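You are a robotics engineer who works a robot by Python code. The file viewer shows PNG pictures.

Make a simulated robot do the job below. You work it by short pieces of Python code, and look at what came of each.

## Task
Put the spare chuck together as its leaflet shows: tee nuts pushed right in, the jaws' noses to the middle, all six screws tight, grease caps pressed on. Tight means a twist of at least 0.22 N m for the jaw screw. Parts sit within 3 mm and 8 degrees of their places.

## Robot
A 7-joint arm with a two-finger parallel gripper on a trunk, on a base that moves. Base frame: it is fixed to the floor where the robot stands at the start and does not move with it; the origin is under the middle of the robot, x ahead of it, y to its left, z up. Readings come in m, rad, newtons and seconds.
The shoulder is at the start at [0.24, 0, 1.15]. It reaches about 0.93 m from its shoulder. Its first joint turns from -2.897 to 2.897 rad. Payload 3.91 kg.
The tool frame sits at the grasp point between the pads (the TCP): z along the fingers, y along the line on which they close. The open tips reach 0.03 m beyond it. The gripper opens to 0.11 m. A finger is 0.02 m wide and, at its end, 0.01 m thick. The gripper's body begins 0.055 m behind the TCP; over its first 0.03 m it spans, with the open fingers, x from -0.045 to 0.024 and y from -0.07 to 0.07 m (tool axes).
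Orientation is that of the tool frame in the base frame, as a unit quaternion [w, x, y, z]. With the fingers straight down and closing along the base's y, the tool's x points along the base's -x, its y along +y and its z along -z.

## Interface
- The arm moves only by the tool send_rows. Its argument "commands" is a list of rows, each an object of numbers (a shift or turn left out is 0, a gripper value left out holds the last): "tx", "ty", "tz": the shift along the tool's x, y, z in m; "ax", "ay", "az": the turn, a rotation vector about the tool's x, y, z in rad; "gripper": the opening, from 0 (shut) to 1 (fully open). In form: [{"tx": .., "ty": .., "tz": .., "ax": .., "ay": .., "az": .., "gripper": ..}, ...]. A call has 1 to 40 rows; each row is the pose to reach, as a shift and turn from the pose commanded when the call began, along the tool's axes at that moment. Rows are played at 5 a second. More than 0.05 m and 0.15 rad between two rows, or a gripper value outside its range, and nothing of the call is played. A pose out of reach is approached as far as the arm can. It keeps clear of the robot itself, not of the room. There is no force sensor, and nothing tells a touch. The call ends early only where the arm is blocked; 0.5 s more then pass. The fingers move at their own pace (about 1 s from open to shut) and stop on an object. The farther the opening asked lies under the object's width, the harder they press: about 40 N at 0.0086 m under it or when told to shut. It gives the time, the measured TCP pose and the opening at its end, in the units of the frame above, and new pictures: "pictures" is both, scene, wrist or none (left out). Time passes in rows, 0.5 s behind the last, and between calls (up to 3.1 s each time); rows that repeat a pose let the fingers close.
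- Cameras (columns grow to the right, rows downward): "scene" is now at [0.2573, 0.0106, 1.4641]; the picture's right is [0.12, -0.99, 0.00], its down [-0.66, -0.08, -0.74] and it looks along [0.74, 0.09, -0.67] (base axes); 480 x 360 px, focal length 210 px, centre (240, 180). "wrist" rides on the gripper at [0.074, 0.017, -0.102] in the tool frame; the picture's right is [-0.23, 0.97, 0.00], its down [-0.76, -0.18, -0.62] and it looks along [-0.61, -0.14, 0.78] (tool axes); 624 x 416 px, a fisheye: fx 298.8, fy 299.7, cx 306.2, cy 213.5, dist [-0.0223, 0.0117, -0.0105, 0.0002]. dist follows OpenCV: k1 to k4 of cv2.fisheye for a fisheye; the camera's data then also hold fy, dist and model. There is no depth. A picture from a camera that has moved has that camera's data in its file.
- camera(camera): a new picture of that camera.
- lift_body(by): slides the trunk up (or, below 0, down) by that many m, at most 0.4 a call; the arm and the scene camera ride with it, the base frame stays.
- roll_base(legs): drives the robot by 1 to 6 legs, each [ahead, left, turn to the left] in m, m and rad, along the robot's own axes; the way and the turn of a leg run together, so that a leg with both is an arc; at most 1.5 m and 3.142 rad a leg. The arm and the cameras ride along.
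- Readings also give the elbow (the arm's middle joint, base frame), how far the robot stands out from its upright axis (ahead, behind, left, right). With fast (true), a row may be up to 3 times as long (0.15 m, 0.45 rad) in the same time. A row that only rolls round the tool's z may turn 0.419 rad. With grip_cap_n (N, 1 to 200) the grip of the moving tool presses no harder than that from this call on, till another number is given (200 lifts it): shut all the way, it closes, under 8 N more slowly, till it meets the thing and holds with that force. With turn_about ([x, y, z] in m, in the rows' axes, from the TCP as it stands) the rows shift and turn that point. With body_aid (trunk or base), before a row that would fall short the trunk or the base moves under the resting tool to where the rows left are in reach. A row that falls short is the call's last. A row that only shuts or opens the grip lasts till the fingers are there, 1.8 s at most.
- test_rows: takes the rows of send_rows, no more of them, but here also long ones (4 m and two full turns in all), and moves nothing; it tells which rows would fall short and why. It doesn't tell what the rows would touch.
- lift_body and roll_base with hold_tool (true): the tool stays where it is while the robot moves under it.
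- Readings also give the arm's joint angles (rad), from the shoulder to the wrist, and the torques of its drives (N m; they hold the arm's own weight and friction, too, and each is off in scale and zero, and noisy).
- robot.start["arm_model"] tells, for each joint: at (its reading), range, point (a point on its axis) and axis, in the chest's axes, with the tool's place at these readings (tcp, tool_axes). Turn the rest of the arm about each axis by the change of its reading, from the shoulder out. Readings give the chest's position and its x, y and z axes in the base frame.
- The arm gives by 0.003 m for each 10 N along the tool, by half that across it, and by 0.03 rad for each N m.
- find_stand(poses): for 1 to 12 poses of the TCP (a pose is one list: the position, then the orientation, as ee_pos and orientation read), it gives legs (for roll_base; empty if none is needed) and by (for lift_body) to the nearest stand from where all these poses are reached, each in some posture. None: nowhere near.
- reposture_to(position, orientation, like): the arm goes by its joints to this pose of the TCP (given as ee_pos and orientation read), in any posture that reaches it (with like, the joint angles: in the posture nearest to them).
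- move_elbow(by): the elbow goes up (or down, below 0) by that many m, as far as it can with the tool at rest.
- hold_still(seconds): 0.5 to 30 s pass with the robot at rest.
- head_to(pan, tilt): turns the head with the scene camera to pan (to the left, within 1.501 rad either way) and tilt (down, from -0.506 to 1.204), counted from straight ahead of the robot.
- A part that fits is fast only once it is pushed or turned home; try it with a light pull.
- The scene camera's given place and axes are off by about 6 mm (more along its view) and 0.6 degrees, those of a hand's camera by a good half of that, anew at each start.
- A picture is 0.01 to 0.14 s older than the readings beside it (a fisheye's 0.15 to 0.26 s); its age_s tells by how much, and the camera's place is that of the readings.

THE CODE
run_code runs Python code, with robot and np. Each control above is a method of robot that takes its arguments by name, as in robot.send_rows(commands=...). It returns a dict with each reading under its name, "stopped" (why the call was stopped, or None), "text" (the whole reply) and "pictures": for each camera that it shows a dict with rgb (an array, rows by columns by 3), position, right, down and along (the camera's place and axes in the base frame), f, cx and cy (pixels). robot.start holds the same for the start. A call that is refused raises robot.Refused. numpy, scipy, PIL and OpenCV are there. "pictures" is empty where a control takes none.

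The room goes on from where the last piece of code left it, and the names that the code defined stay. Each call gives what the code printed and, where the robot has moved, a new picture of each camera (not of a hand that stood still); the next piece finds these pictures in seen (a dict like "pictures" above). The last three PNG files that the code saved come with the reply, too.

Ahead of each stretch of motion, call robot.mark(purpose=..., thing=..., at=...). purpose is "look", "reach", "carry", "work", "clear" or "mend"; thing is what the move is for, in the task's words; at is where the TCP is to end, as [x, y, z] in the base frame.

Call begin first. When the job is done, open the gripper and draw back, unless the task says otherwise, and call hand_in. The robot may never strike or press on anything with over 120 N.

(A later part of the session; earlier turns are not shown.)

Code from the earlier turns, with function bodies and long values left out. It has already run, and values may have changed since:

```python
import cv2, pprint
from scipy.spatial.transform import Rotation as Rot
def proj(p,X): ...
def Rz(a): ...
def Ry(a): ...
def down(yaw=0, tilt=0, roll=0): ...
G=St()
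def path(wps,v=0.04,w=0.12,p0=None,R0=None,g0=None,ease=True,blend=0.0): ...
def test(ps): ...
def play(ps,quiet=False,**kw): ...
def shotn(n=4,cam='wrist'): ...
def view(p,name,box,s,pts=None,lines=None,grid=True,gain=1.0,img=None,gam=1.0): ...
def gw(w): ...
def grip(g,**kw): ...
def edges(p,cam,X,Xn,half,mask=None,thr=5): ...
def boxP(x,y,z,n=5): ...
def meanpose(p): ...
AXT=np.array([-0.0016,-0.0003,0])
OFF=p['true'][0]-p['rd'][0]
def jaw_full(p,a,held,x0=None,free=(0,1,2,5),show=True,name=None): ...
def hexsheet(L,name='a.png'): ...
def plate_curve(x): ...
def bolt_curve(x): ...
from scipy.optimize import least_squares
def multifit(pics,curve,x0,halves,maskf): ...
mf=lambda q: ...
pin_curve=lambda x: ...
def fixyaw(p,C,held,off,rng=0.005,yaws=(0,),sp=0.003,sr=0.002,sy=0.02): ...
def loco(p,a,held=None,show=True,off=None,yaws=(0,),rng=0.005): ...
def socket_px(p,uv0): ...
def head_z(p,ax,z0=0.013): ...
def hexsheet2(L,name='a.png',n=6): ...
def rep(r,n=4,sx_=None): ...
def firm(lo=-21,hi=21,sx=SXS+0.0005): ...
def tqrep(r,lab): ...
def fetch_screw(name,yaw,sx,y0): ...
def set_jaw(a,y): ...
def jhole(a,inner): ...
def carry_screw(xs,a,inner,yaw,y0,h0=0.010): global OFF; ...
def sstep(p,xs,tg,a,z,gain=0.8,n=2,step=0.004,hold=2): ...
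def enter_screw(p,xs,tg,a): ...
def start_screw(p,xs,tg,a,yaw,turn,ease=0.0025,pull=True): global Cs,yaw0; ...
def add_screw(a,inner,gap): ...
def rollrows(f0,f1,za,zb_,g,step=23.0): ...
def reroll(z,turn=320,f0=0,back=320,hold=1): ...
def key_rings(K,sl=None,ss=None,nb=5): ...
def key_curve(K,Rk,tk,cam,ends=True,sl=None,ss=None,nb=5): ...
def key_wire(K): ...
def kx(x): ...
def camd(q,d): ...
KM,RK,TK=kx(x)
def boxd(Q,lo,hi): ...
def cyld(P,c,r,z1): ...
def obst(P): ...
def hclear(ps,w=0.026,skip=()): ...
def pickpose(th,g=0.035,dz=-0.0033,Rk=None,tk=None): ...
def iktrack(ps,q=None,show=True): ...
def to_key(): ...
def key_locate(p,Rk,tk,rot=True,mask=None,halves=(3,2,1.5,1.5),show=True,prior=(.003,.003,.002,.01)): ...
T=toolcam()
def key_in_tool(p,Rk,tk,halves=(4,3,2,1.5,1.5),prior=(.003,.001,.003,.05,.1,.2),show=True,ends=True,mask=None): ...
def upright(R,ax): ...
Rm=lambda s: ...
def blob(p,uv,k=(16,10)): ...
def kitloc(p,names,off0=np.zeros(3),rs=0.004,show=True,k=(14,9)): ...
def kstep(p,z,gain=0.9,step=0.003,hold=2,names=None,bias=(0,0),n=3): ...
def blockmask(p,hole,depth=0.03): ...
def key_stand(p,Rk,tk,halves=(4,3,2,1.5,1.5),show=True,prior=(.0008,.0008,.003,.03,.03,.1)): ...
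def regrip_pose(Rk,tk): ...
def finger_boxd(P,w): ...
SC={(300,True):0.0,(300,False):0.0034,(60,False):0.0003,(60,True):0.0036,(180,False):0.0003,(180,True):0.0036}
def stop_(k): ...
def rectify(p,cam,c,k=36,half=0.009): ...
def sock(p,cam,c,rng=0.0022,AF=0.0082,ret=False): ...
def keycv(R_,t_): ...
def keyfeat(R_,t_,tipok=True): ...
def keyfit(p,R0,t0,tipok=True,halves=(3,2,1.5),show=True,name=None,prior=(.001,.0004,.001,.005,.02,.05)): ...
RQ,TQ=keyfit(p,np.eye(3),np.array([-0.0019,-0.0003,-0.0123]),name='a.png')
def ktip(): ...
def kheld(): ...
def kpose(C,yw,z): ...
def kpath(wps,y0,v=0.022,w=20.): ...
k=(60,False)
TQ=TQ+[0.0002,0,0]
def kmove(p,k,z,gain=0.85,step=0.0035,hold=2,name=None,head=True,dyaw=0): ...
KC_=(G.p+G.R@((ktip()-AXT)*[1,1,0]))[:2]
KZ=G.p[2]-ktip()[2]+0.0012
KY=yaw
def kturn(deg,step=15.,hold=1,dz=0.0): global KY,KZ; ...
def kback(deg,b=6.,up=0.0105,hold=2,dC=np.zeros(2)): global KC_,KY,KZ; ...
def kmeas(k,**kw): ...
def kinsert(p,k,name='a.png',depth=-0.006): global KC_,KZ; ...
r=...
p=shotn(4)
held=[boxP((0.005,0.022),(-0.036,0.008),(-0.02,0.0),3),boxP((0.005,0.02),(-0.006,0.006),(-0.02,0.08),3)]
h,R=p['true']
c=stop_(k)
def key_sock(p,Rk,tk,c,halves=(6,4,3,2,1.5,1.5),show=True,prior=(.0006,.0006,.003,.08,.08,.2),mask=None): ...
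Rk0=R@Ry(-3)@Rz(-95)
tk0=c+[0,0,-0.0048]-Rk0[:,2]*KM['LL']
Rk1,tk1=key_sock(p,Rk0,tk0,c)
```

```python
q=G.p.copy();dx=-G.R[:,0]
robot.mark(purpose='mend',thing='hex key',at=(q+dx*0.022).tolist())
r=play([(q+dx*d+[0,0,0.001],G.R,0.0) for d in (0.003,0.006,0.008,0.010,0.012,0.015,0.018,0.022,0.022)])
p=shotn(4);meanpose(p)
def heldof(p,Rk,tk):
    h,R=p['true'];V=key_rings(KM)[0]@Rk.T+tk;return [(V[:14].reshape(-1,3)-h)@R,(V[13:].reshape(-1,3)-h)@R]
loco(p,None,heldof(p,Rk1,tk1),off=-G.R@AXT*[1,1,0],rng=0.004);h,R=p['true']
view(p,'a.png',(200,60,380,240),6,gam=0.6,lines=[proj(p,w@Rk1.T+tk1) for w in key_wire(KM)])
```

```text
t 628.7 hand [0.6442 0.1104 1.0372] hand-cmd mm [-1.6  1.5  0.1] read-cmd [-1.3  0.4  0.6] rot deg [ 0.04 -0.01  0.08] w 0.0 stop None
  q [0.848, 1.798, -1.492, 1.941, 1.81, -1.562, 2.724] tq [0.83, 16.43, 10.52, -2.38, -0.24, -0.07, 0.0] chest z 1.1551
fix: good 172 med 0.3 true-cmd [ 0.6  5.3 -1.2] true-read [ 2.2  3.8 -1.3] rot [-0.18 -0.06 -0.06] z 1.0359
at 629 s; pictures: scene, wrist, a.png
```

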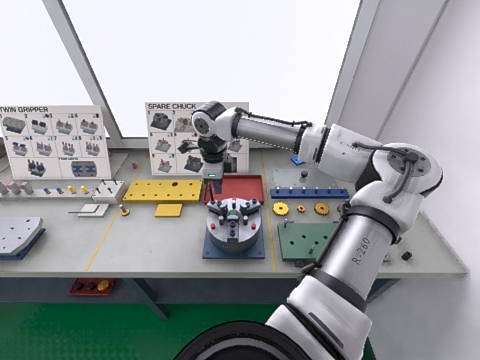

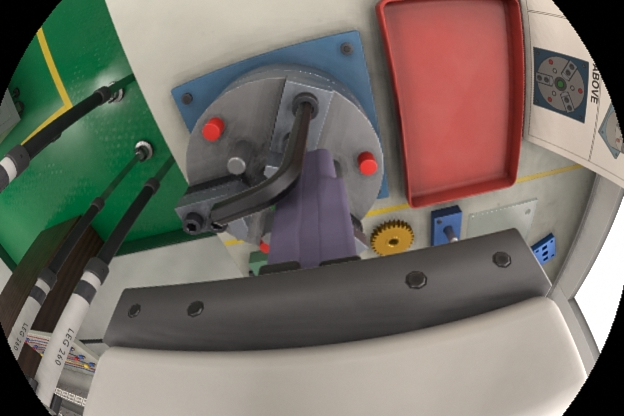

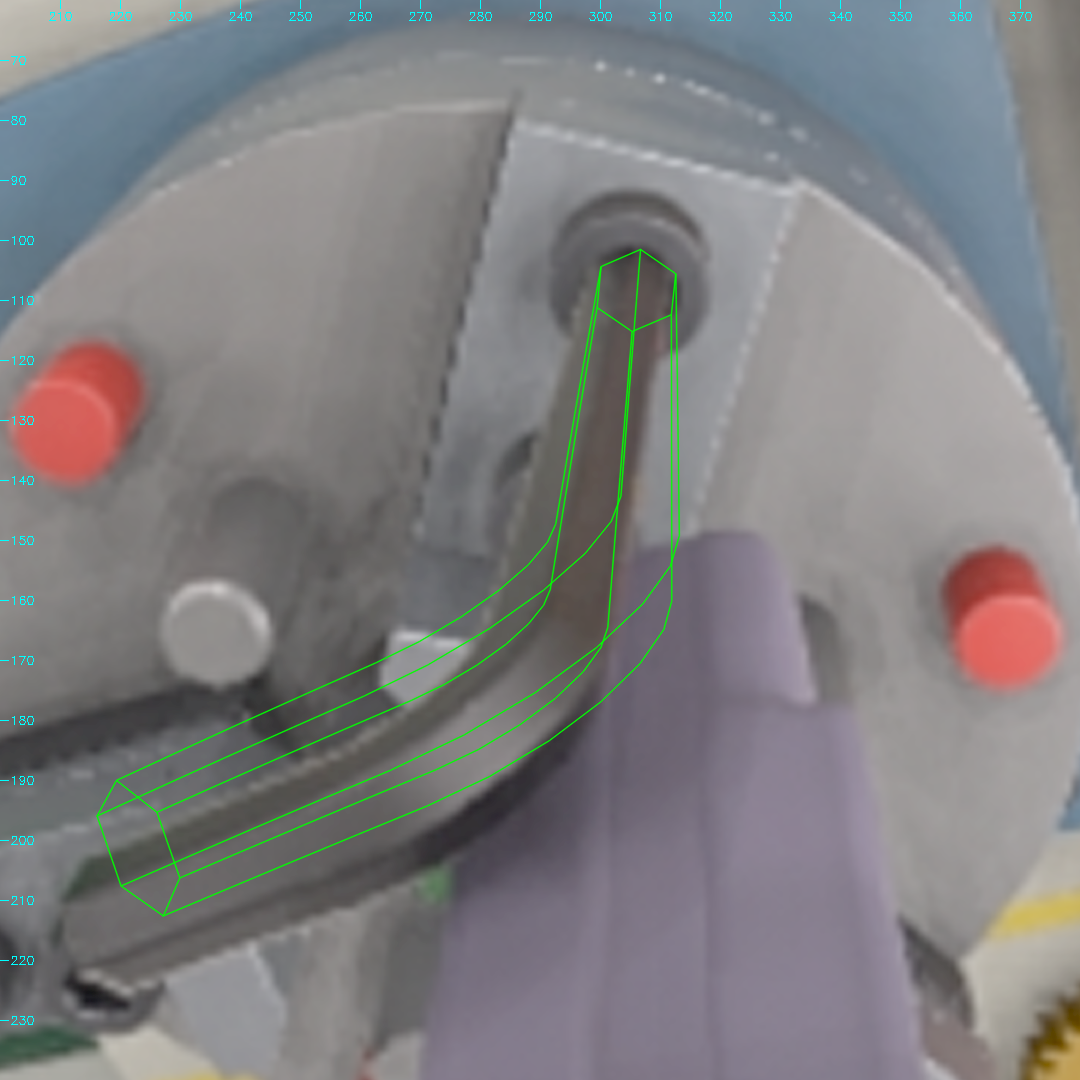

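```python
piv=c+[0,0,-0.003]
def leaned(Rk,tk,dcorner,dyaw=0):
    ax=tk-piv;w_=np.cross(ax,dcorner)/(ax@ax);Rr=Rot.from_rotvec(w_).as_matrix()@Rz(dyaw);return Rr@Rk,piv+Rr@(tk-piv)
Rk2,tk2=key_sock(p,*leaned(Rk1,tk1,R@np.array([-0.004,-0.006,0])),c)
Rk2,tk2=key_sock(p,Rk2,tk2,c,halves=(2,1.5,1.5))
print('corner in tool',np.round(R.T@(tk2-h)*1e3,1),'short in tool',(R.T@Rk2[:,0]).round(2))
KW=key_rings(KM,np.linspace(0.09,0.013,40),np.linspace(0.013,0.0312,10),10)[0].reshape(-1,3)@Rk2.T+tk2;print('gap to fingers',finger_boxd((KW-h)@R,0.0).min()*1e3)
view(p,'a.png',(200,60,380,240),6,gam=0.6,lines=[proj(p,w@Rk2.T+tk2) for w in key_wire(KM)])
y=jaw_full(p,60,heldof(p,Rk2,tk2),free=(0,1,5));print(y*1e3)
```

```text
n 46 / 62 med 0.24 tip-socket [-0.3 -2.7 -1.5] corner-socket [-5.3  6.6 87.7] lean deg 6.7 short heading -158.0
n 46 / 62 med 0.28 tip-socket [-0.5 -3.  -1. ] corner-socket [-5.   7.1 88. ] lean deg 7.1 short heading -157.9
corner in tool [ 23.7  -4.6 -15.5] short in tool [-0.24 -0.97  0.  ]
gap to fingers 5.36471854483993
efit n 51 / 102 med px 0.2 x [-0.71  0.13 -3.6 ]
[-0.7112  0.134  -3.6046]
at 629 s; pictures: a.png
```

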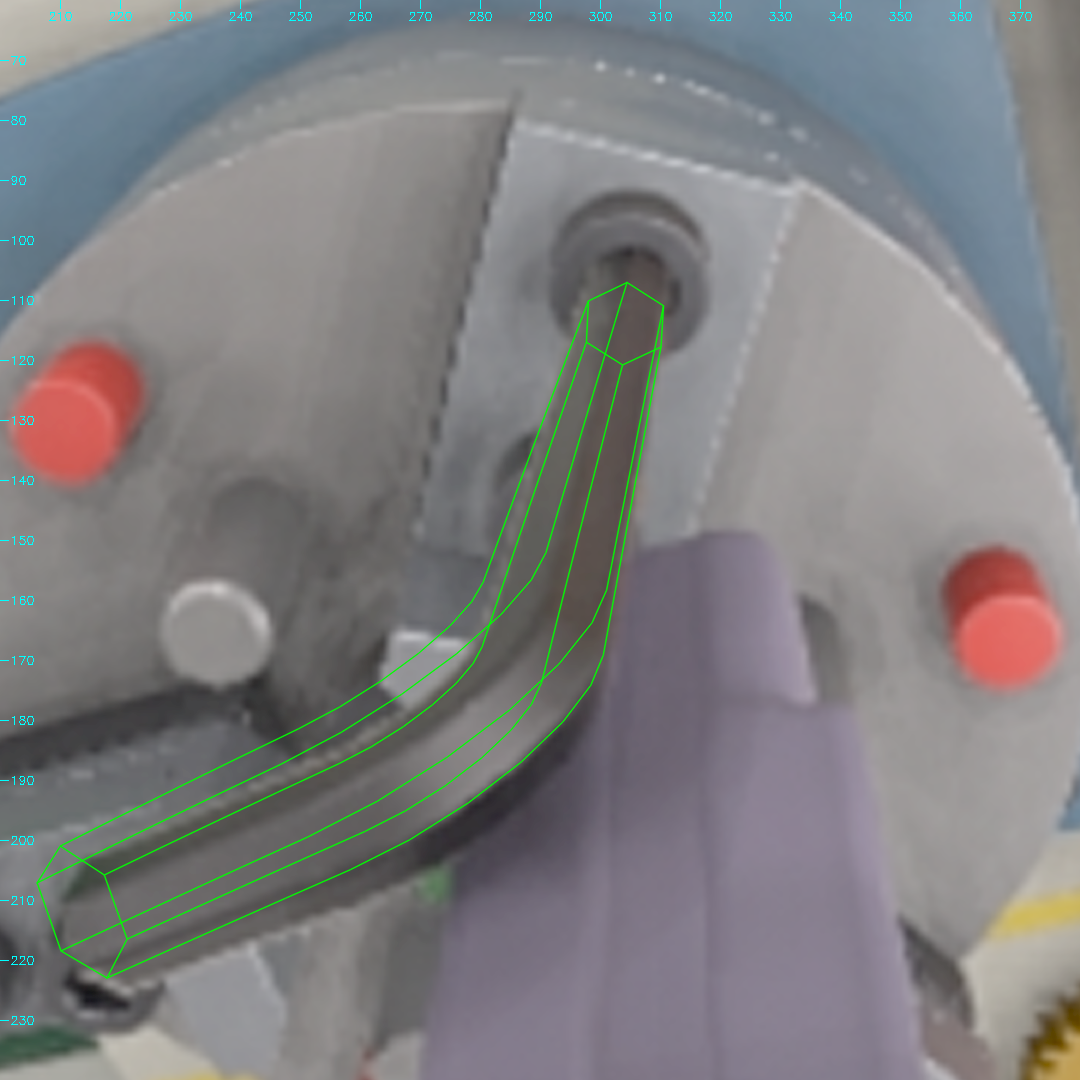

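```python
def key_search(p,c,head0,mask=None,dz=(-0.006,-0.004,-0.002),lean=0.011,dy=8):
    g=cv2.GaussianBlur(np.sqrt(p['rgb'].astype(np.float32))*16,(0,0),0.9);gx=cv2.Sobel(g,cv2.CV_32F,1,0)/8;gy=cv2.Sobel(g,cv2.CV_32F,0,1)/8
    m=blockmask(p,c,0.008) if mask is None else mask|blockmask(p,c,0.008);out=[]
    R0=down(head0+180);t0=c+[0,0,KM['LL']-0.004];X,Xn=key_curve(KM,R0,t0,p,'short',nb=7);Xl,Xnl=(X-t0)@R0,(Xn-t0)@R0
    for z in dz:
      for yw in np.arange(-dy,dy+.1,2):
        for lx in np.arange(-lean,lean+1e-6,0.001):
          for ly in np.arange(-lean,lean+1e-6,0.001):
            if np.hypot(lx,ly)>lean: continue
            Rk=Rot.from_rotvec(np.array([-ly,lx,0])/KM['LL']).as_matrix()@down(head0+180+yw);tk=c+[0,0,z]-Rk[:,2]*KM['LL']
            uv=proj(p,Xl@Rk.T+tk);tn=proj(p,Xnl@Rk.T+tk)-uv;tn/=np.linalg.norm(tn,axis=1)[:,None];iu=np.clip(uv.round().astype(int),0,[623,415])
            e=np.linalg.norm(gx[iu[:,1],iu[:,0]]*tn[:,1:2]-gy[iu[:,1],iu[:,0]]*tn[:,0:1],axis=1)*(m[iu[:,1],iu[:,0]]==0);out.append((np.sqrt(np.minimum(e,25)).mean(),z,yw,lx,ly,Rk,tk))
    out.sort(key=lambda t:-t[0]);print([np.round([o[0],o[1]*1e3,o[2],o[3]*1e3,o[4]*1e3],2).tolist() for o in out[:4]]);return out[0][5:]
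Rk2,tk2=key_search(p,c,-160)
Rk2,tk2=key_sock(p,Rk2,tk2,c,halves=(1.5,1.5),prior=(.0003,.0003,.002,.03,.03,.1))
print('corner in tool',np.round(R.T@(tk2-h)*1e3,1),'short in tool',(R.T@Rk2[:,0]).round(2))
KW=key_rings(KM,np.linspace(0.09,0.013,40),np.linspace(0.013,0.0312,10),10)[0].reshape(-1,3)@Rk2.T+tk2;print('gap to fingers',finger_boxd((KW-h)@R,0.0).min()*1e3)
view(p,'a.png',(200,60,380,240),6,gam=0.6,lines=[proj(p,w@Rk2.T+tk2) for w in key_wire(KM)]);pm2=p
```

```text
[[3.17, -4.0, -2.0, -6.0, 1.0], [3.08, -4.0, 0.0, -6.0, 1.0], [3.05, -2.0, 0.0, -6.0, 3.0], [3.01, -6.0, 0.0, -6.0, 0.0]]
n 52 / 62 med 0.28 tip-socket [ 0.2 -0.1 -4.6] corner-socket [-5.9  1.1 85. ] lean deg 3.9 short heading -160.0
corner in tool [ 18.   -6.3 -12.4] short in tool [-0.21 -0.98  0.06]
gap to fingers 2.724656431233391
at 629 s; pictures: a.png
```

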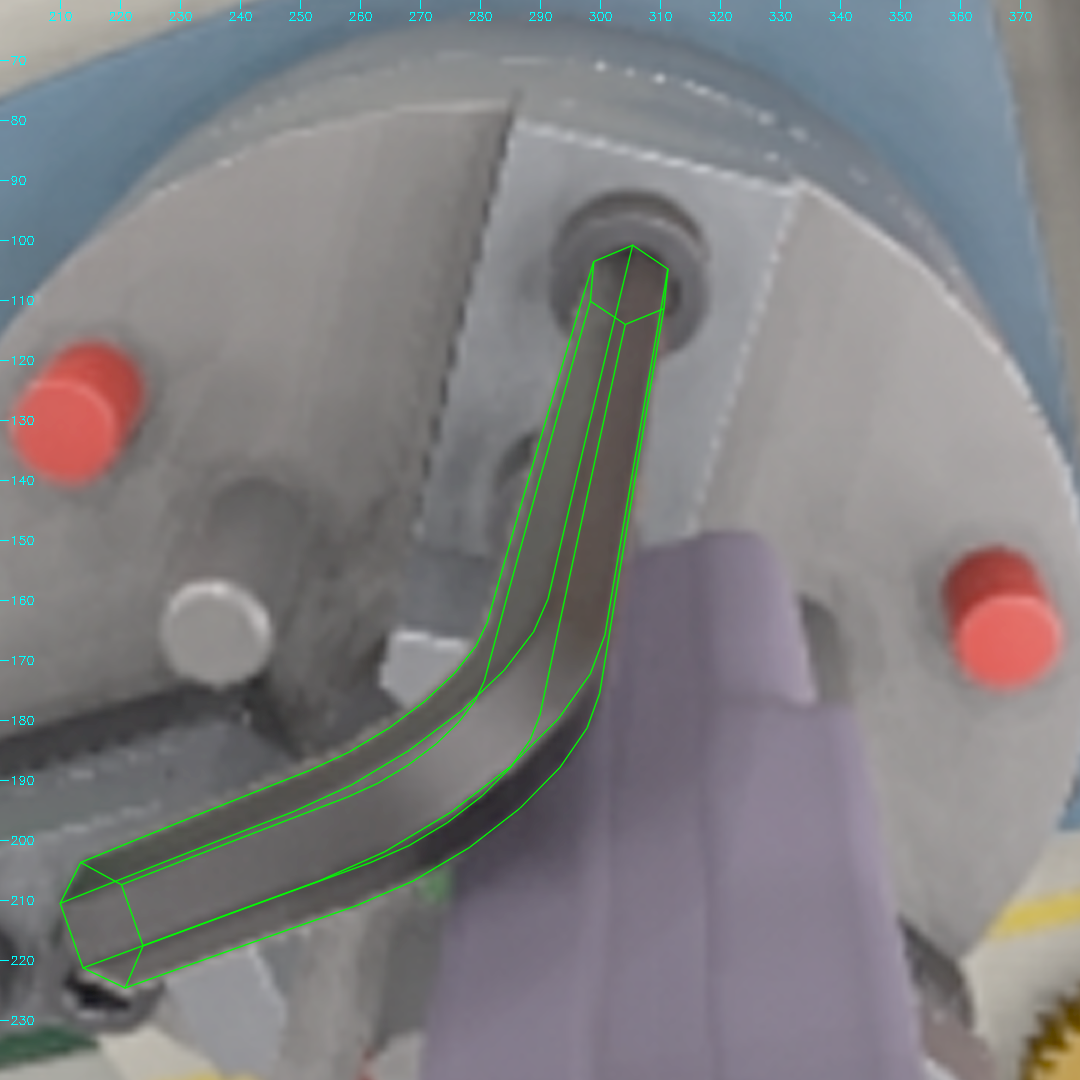

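```python
KC=np.array([-0.0019,-0.0003,-0.0123])
Rg=Rk2.copy();qg=tk2-Rg@(KC-AXT)
hov=qg-Rg[:,2]*0.055
w1=G.p-G.R[:,0]*0.006+[0,0,0.02];w2=G.p-G.R[:,0]*0.008+[0,0,0.056]
ps=path([(w1,None,None,0.012),(w2,None,gw(0.01),0.02),(hov+[0,0,0.006],Rg,gw(0.028)),(hov,Rg,None,0.008)],w=0.28,blend=0.3)
dv_=p['true'][0]-G.p
print(len(ps),[round(finger_boxd((KW-q_-dv_*(1 if i<3 else 0))@R_,g_*0.11).min()*1e3) for i,(q_,R_,g_) in enumerate(ps)]);r=test(ps);assert 'every row' in r['text']
robot.mark(purpose='mend',thing='hex key',at=qg.tolist())
r=play(ps+[ps[-1]]*2,fast=True)
p=shotn(4);meanpose(p);loco(p,None,heldof(p,Rk2,tk2),off=-G.R@AXT*[1,1,0],rng=0.005,yaws=(0,-2));h,R=p['true'];pm3=p
print('corner in tool',np.round(R.T@(tk2-h)*1e3,1),'axis',(R.T@Rk2[:,2]).round(3))
view(p,'a.png',(260,80,350,190),10,gam=0.5,lines=[proj(p,w@Rk2.T+tk2) for w in key_wire(KM)])
```

```text
12 [4, 8, 11, 17, 19, 17, 14, 12, 13, 15, 15, 13]
every row is in reach
t 631.8 hand [0.6351 0.1305 1.0904] hand-cmd mm [ 0.6 -1.1 -0.4] read-cmd [-1.   1.  -0.6] rot deg [ 0.16 -0.18  0.13] w 0.0283 stop None
  q [0.791, 1.794, -1.342, 1.946, 1.791, -1.693, 1.031] tq [0.67, 16.03, 9.97, -2.52, -0.21, 0.0, 0.07] chest z 1.1538
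fix: good 256 med 0.29 true-cmd [-1.2  0.3 -0.1] true-read [-1.8  1.4  0.3] rot [-0.19  0.04 -0.07] z 1.0907
corner in tool [-1.2 -0.7 42.7] axis [0.002 0.001 1.   ]
at 632 s; pictures: scene, wrist, a.png
```

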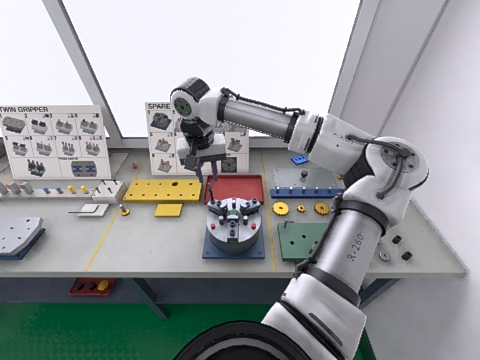

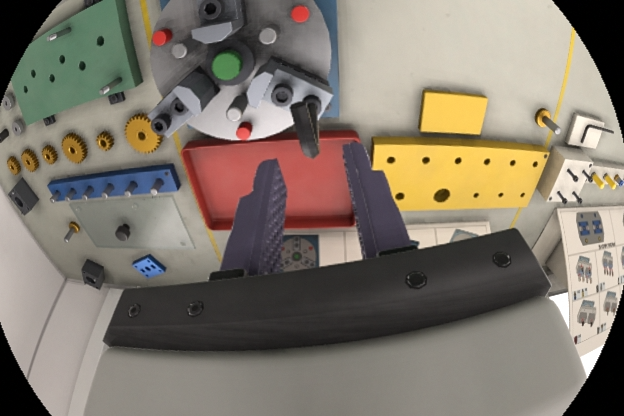

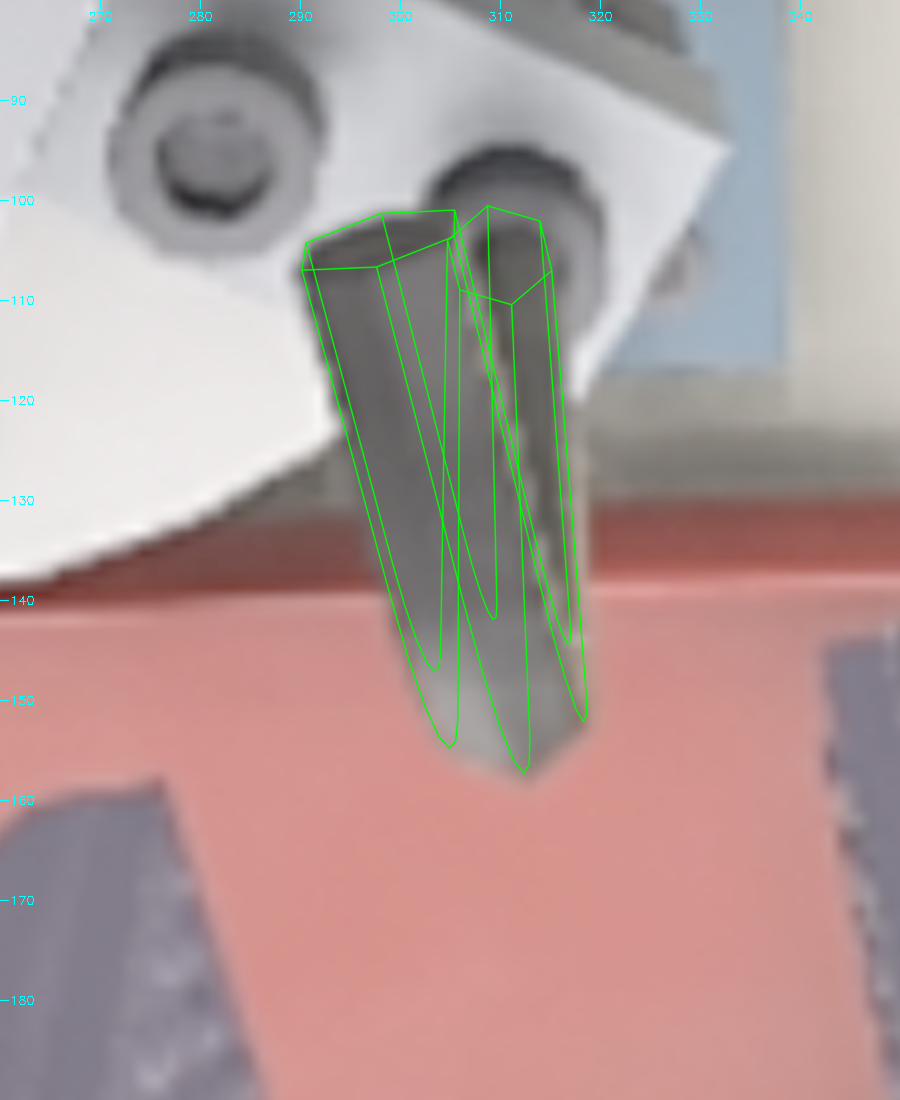

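```python
d=tk2+R@[-0.0004,0,0]-(h+R@KC);q=G.p+d;off=h-p['rd'][0]
r=play(path([(q-G.R[:,2]*0.012,None,gw(0.02),0.013),(q,None,gw(0.018),0.006)],ease=False)+[(q,G.R,gw(0.018))]*2)
p=shotn(4);meanpose(p);loco(p,None,kheld(),off=off,rng=0.003);h,R=p['true']
print('corner in tool',np.round(R.T@(tk2-h)*1e3,1),'axis',(R.T@Rk2[:,2]).round(3),'socket',np.round(R.T@(c-h)*1e3,1))
keyfit(p,R.T@Rk2,R.T@(tk2-h),tipok=False,prior=(.001,.001,.001,.005,.004,.05))
view(p,'a.png',(270,105,345,235),8,gam=0.5,lines=[proj(T,w@RQ.T+TQ) for w in key_wire(KM)])
```

```text
t 633.7 hand [0.6355 0.1288 1.0368] hand-cmd mm [-2.7 -1.6  0.9] read-cmd [-1.5 -0.5  0.8] rot deg [ 0.1  -0.24  0.12] w 0.0182 stop None
  q [0.799, 1.726, -1.44, 1.988, 1.695, -1.625, 1.042] tq [0.45, 16.53, 10.43, -1.84, -0.25, -0.01, 0.03] chest z 1.1533
fix: good 219 med 0.3 true-cmd [-2.  -0.3 -0.3] true-read [ 0.7  1.2 -1.2] rot [-0.19  0.07 -0.19] z 1.0356
corner in tool [ -2.5   0.1 -12.5] axis [0.002 0.003 1.   ] socket [-2.4  0.2 72.7]
key n 28 / 28 med 0.17 corner [ -2.5   0.5 -13.3] rot [-0.3  0.  -0.5] tip [-2.4   0.89 76.52]
at 634 s; pictures: scene, wrist, a.png
```

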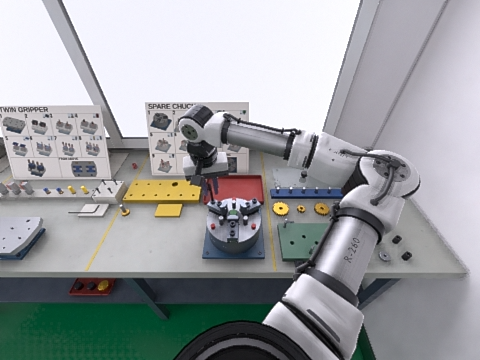

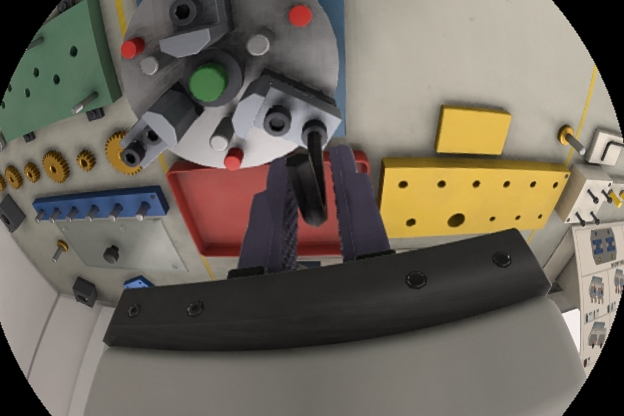

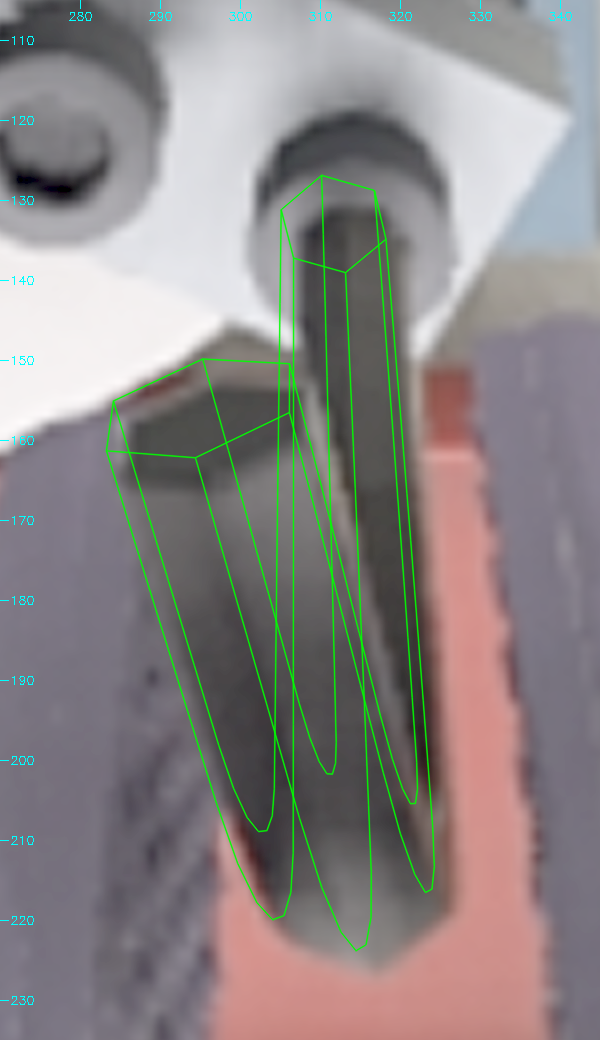

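```python
q=G.p+G.R@np.array([0,0.0007,0])
r=play([(q,G.R,gw(0.014)),(q,G.R,0.0)],quiet=True);r=grip(0.0)
p=shotn(4)
RQ,TQ=keyfit(p,np.eye(3),np.array([-0.0025,-0.0003,-0.0133]),tipok=False,prior=(.001,.0004,.001,.005,.004,.05),name='a.png')
```

```text
t 635.2 hand [0.6374 0.1312 1.0351] hand-cmd mm [-0.5  0.1 -0.7] read-cmd [-1.3  0.6  0.7] rot deg [ 0.16 -0.18  0.08] w 0.0075 stop None
  q [0.798, 1.724, -1.442, 1.988, 1.693, -1.623, 1.044] tq [0.92, 16.68, 10.19, -1.6, -0.28, -0.13, 0.06] chest z 1.1534
key n 28 / 28 med 0.35 corner [ -2.   -0.4 -14.8] rot [-0.  -0.2 -0.1] tip [-2.28 -0.41 74.96]
at 635 s; pictures: scene, wrist, a.png
```

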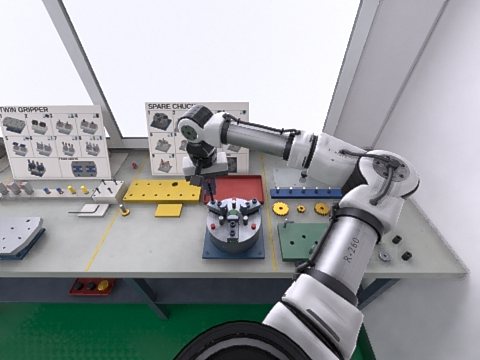

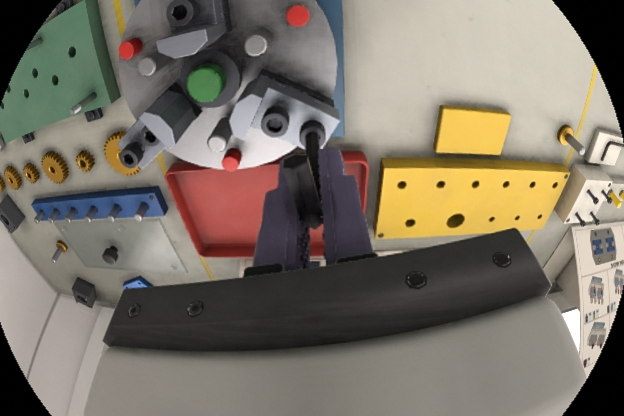

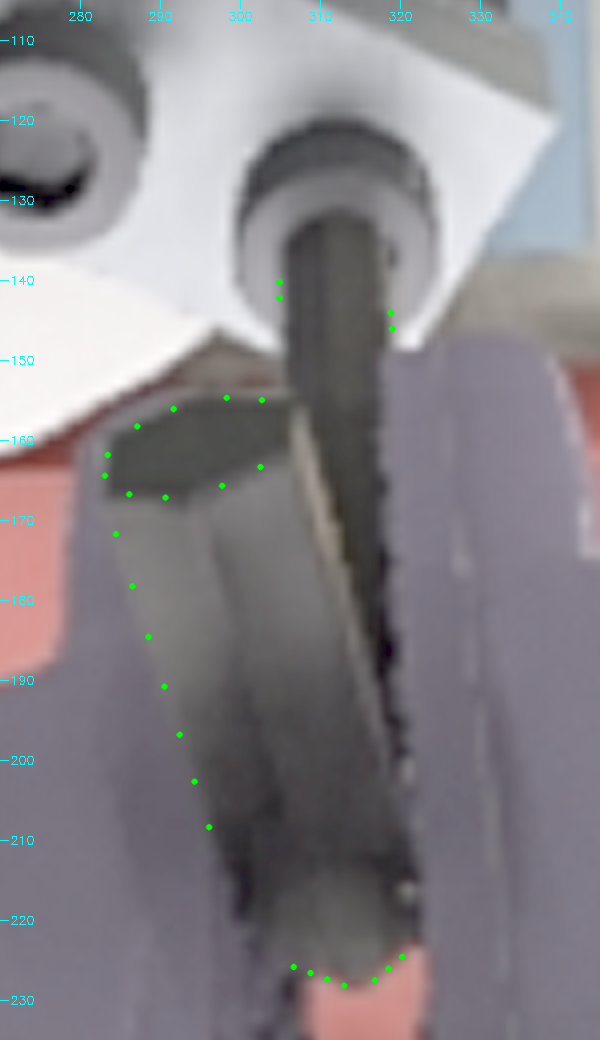

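```python
SC[(60,False)]=0.0;DONE={(60,False):'to its stop, >=0.35 Nm net'}
k=(60,True);c=stop_(k);yaw=197.5
robot.mark(purpose='carry',thing='hex key',at=(c+[0,0,0.072]).tolist())
q0_,R0_=G.p.copy(),G.R.copy();t=ktip();ps=[(q0_-R0_[:,2]*d,R0_,0.0) for d in (0.004,0.010,0.017)]
tp0=ps[-1][0]+R0_@(t-AXT*[1,1,0]);y0=20.;tiltv=Rot.from_matrix(R0_@down(y0).T).as_rotvec();n=9
for i in range(n):
    s=(i+1)/n;s2=min(1,s*1.4);R_=Rot.from_rotvec(tiltv*(1-s2)).as_matrix()@down(y0+(yaw-y0)*s);tp=tp0+(c+[0,0,0.009]-tp0)*s2+[0,0,0.005*np.sin(np.pi*s)];ps.append((tp-R_@(t-AXT*[1,1,0]),R_,0.0))
r=play(ps[:4]+ps[4:6],fast=True,quiet=True) if False else None
r=play(ps+[ps[-1]]*2,fast=True,quiet=True);print(r['joint angles'],r['grip_width'],r['stopped'])
p=shotn(4);RQ2,TQ2=keyfit(p,RQ,TQ,name='b.png')
p=kmeas(k,rng=0.006,yaws=(0,-2),name='a.png')
```

```text
[0.845, 1.656, -1.363, 1.969, 1.733, -1.726, -2.108] 0.0075 None
key n 38 / 38 med 0.3 corner [ -1.5  -0.4 -15.1] rot [ 0.1 -0.2 -0.1] tip [-1.77 -0.58 74.71]
tip-socket tool x,y [2.53 2.49] height 7.4 head-model [-0.5  1.4] yaw -162.9 score 231 med 0.33 read lag [-1.6 -0.3 -0.2] tq [0.37, 16.56, 10.08, -1.23, -0.32, 0.13, 0.07]
at 638 s; pictures: scene, wrist, b.png, a.png
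```

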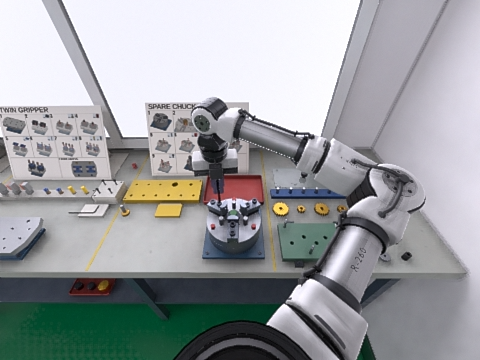

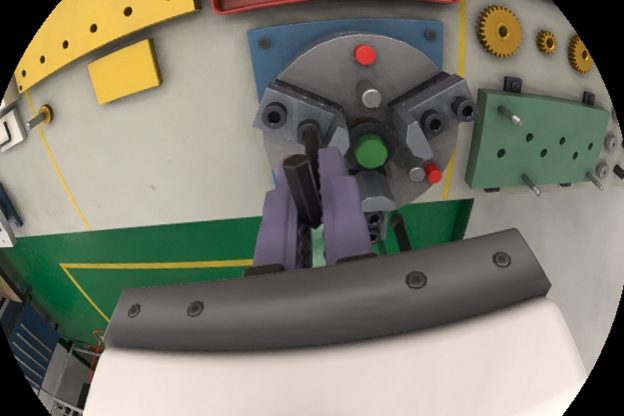

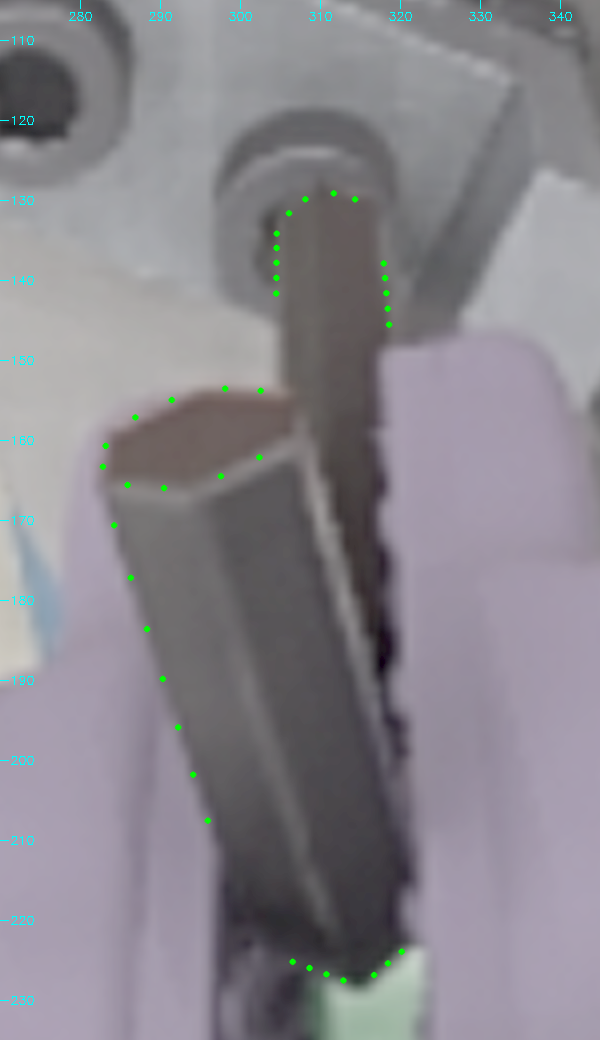

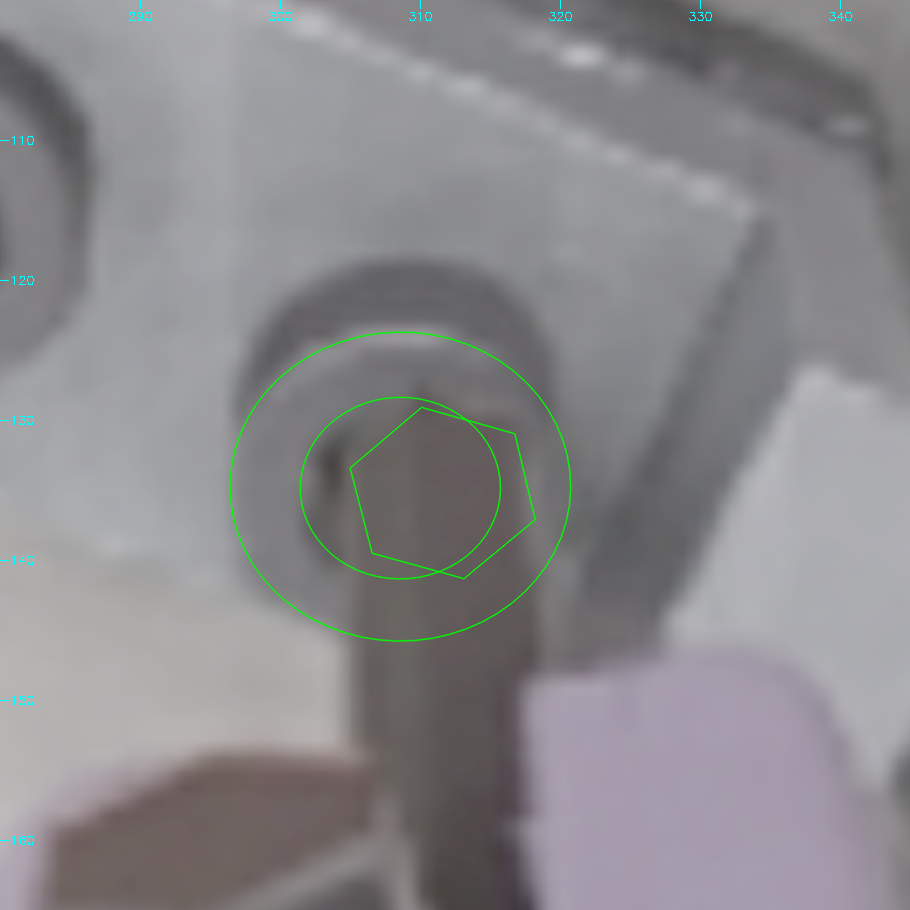

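```python
RQ=np.eye(3);TQ=np.array([-0.0016,-0.00035,-0.0148]);BIAS=np.array([0.00085,-0.0001,0]);KY=yaw
p=kmeas(k,off=OFF)
p=kinsert(p,k)
```

```text
tip-socket tool x,y [3.27 2.55] height 7.4 head-model [-0.6  1.3] yaw -162.8 score 229 med 0.3 read lag [-1.6 -0.3 -0.2] tq [0.37, 16.56, 10.08, -1.23, -0.32, 0.13, 0.07]
tip-socket tool x,y [ 1.61 -0.41] height 4.6 head-model [-0.5  1.2] yaw -162.9 score 226 med 0.3 read lag [ 0.1 -0.5  0.8] tq [0.14, 17.1, 10.0, -1.23, -0.03, 0.1, 0.07]
tip-socket tool x,y [1.6  0.05] height -1.3 head-model [-0.8  1.1] yaw -162.9 score 228 med 0.3 read lag [-1.6 -0.4  5.8] tq [-0.64, 13.29, 5.22, 0.1, 0.75, 0.1, 0.06]
NOT IN
at 641 s; pictures: scene, wrist, a.png
```

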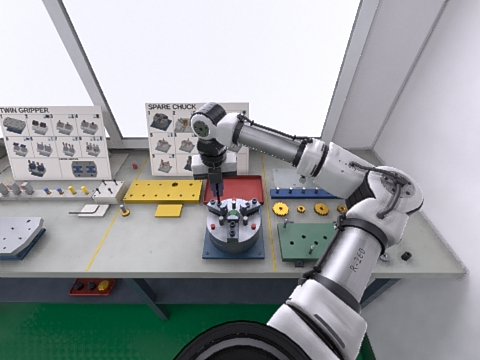

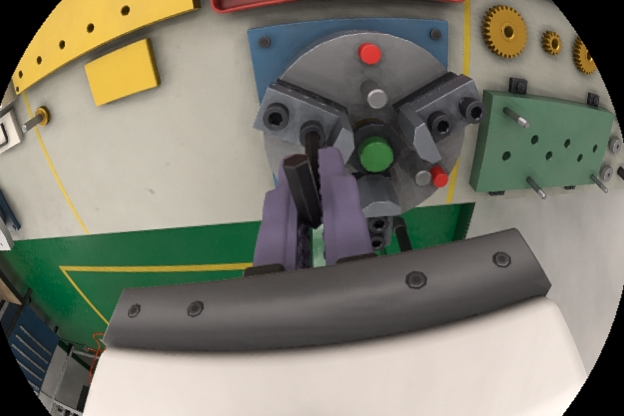

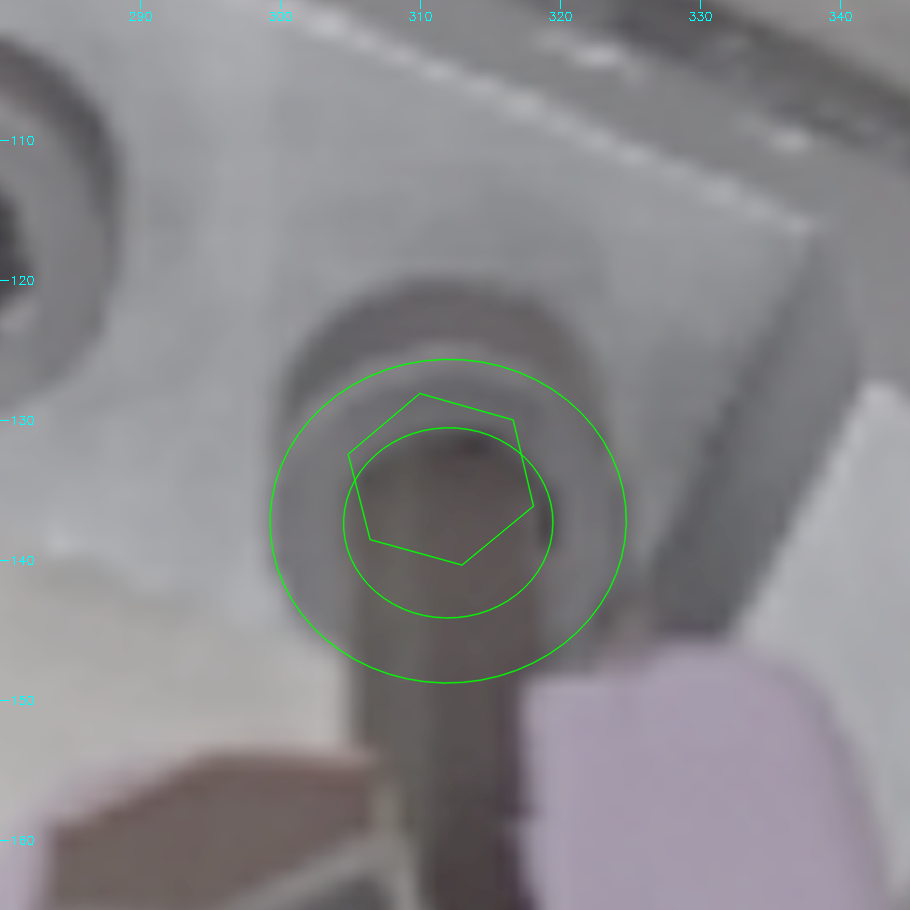

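```python
for k_ in ((60,True),(180,True),(300,False)): SC[k_]=0.0060 if k_!=(300,False) else 0.0058
TURN={(60,True):30.,(180,True):30.,(300,False):66.,(180,False):1260.,(300,True):1440.}
def drive_stroke(k,ease=0.0,q7max=2.89,deg=None,step=23.):
    global KZ
    d=np.degrees(q7max-G.last['joint angles'][6]) if deg is None else deg
    KZ+=ease;r=kturn(d,step=step,hold=1,dz=-0.0015*d/360);TURN[k]+=d-6;SC[k]=max(0,SC[k]-0.0015*d/360);print('turned so far',round(TURN[k]));return r
robot.mark(purpose='work',thing='jaw screw',at=G.p.tolist())
r=drive_stroke(k,ease=0.0025)
p=kmeas(k,name='a.png',yaws=(0,3))
```

```text
yaw -88.0 q7 2.817 tq [-0.14, 14.55, 7.57, -1.81, -0.05, 0.06, 0.1] rot lag [-0.4 -0.1  0.2] lag [-0.9 -0.1  3.7] w 0.0075 None
turned so far 310
tip-socket tool x,y [1.04 0.18] height -3.6 head-model [0.2 0.3] yaw -82.2 score 140 med 0.33 read lag [-0.9 -0.1  3.7] tq [-0.14, 14.55, 7.57, -1.81, -0.05, 0.06, 0.1]
at 644 s; pictures: scene, wrist, a.png
```

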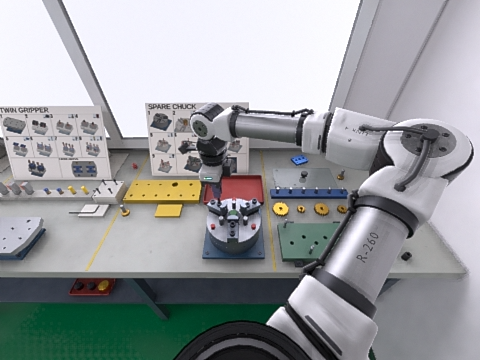

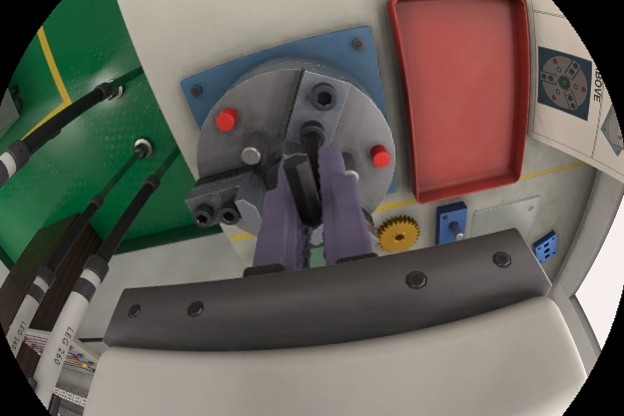

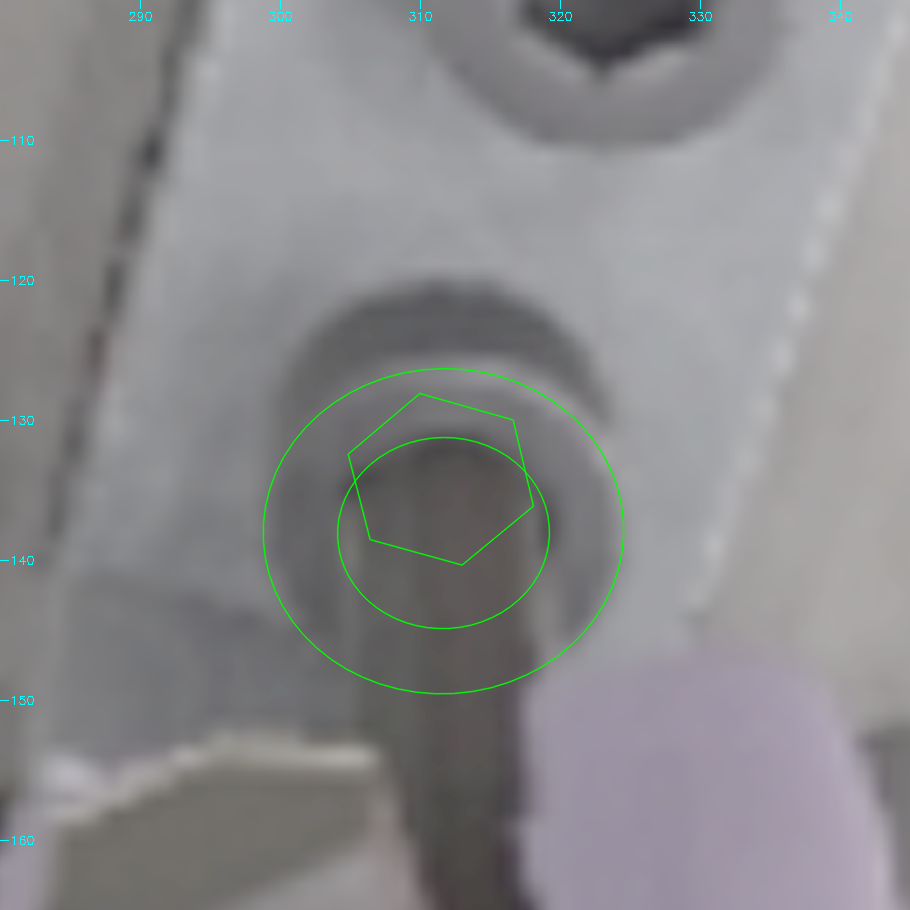

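```python
def kinsert(p,k,name='a.png',depth=-0.0058):
    global KC_,KZ
    if np.hypot(*p['e'][:2])>0.0008 or p['e'][2]>0.007: p=kmove(p,k,0.0035)
    for i in range(3):
        if np.hypot(*p['e'][:2])<0.00095: break
        p=kmove(p,k,max(p['e'][2]-0.0006,0.0025),gain=0.75)
    p=kmove(p,k,depth,gain=0.6,step=0.003,name=name)
    KC_=(G.p+G.R@((ktip()-AXT)*[1,1,0]))[:2];KZ=G.p[2]-ktip()[2];p['in']=p['e'][2]<-0.0024;print('IN' if p['in'] else 'NOT IN');return p
def cycle(k,back=300,stroke=True,deg=None):
    r=kback(back,up=0.0092);assert not r['stopped'] and 0.007<r['grip_width']<0.0078
    p=kmeas(k,yaws=(0,-2));p=kinsert(p,k)
    if p['in'] and stroke: r=drive_stroke(k,ease=0.0005,deg=deg)
    return p
p=cycle(k)
```

```text
tip-socket tool x,y [ 0.34 -0.36] height 6.4 head-model [-0.1  0.9] yaw -142.3 score 216 med 0.28 read lag [-0.8 -0.1  1.1] tq [1.02, 16.99, 10.66, -1.19, -0.18, -0.01, 0.02]
tip-socket tool x,y [ 0.98 -0.14] height -4.2 head-model [0.  0.9] yaw -142.3 score 202 med 0.29 read lag [-0.8  0.2  1. ] tq [0.47, 16.13, 9.71, -1.14, -0.2, 0.1, 0.03]
IN
yaw -88.1 q7 2.831 tq [-0.2, 14.67, 7.54, -1.37, 0.58, -0.34, 0.06] rot lag [-0.4  0.1  0.3] lag [-0.3 -0.6  1.6] w 0.0075 None
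turned so far 610
at 653 s; pictures: scene, wrist, a.png
```

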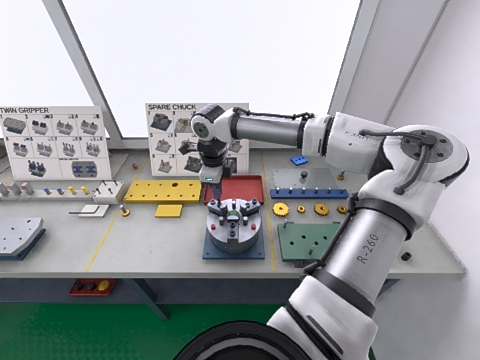

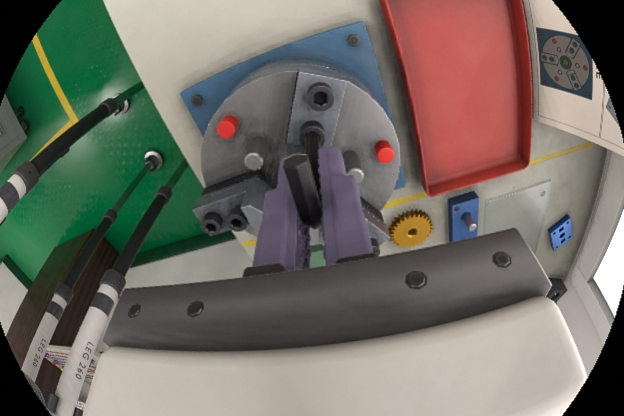

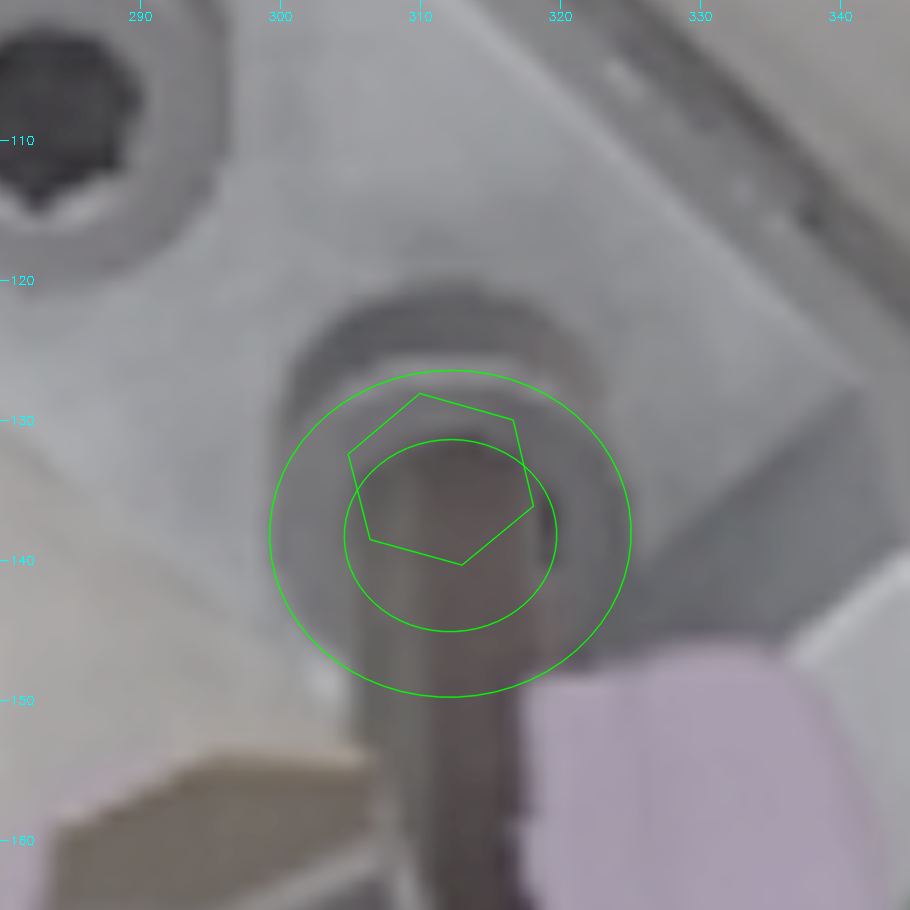

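```python
for i in range(2):
    p=cycle(k)
    if not p['in'] or G.last['grip_width']>0.0078 or G.last['joint torques'][6]>0.17: break
```

```text
tip-socket tool x,y [0.36 0.16] height 5.7 head-model [-0.1  0.8] yaw -144.4 score 215 med 0.24 read lag [-1.6  1.   2.4] tq [0.59, 16.45, 9.81, -1.68, -0.33, 0.11, 0.04]
tip-socket tool x,y [-0.12 -0.21] height 1.7 head-model [-0.1  1. ] yaw -142.4 score 213 med 0.3 read lag [-1.5  0.2  9.4] tq [-0.81, 12.12, 3.75, -0.18, 0.15, 0.6, 0.05]
NOT IN
at 658 s; pictures: scene, wrist, a.png
```

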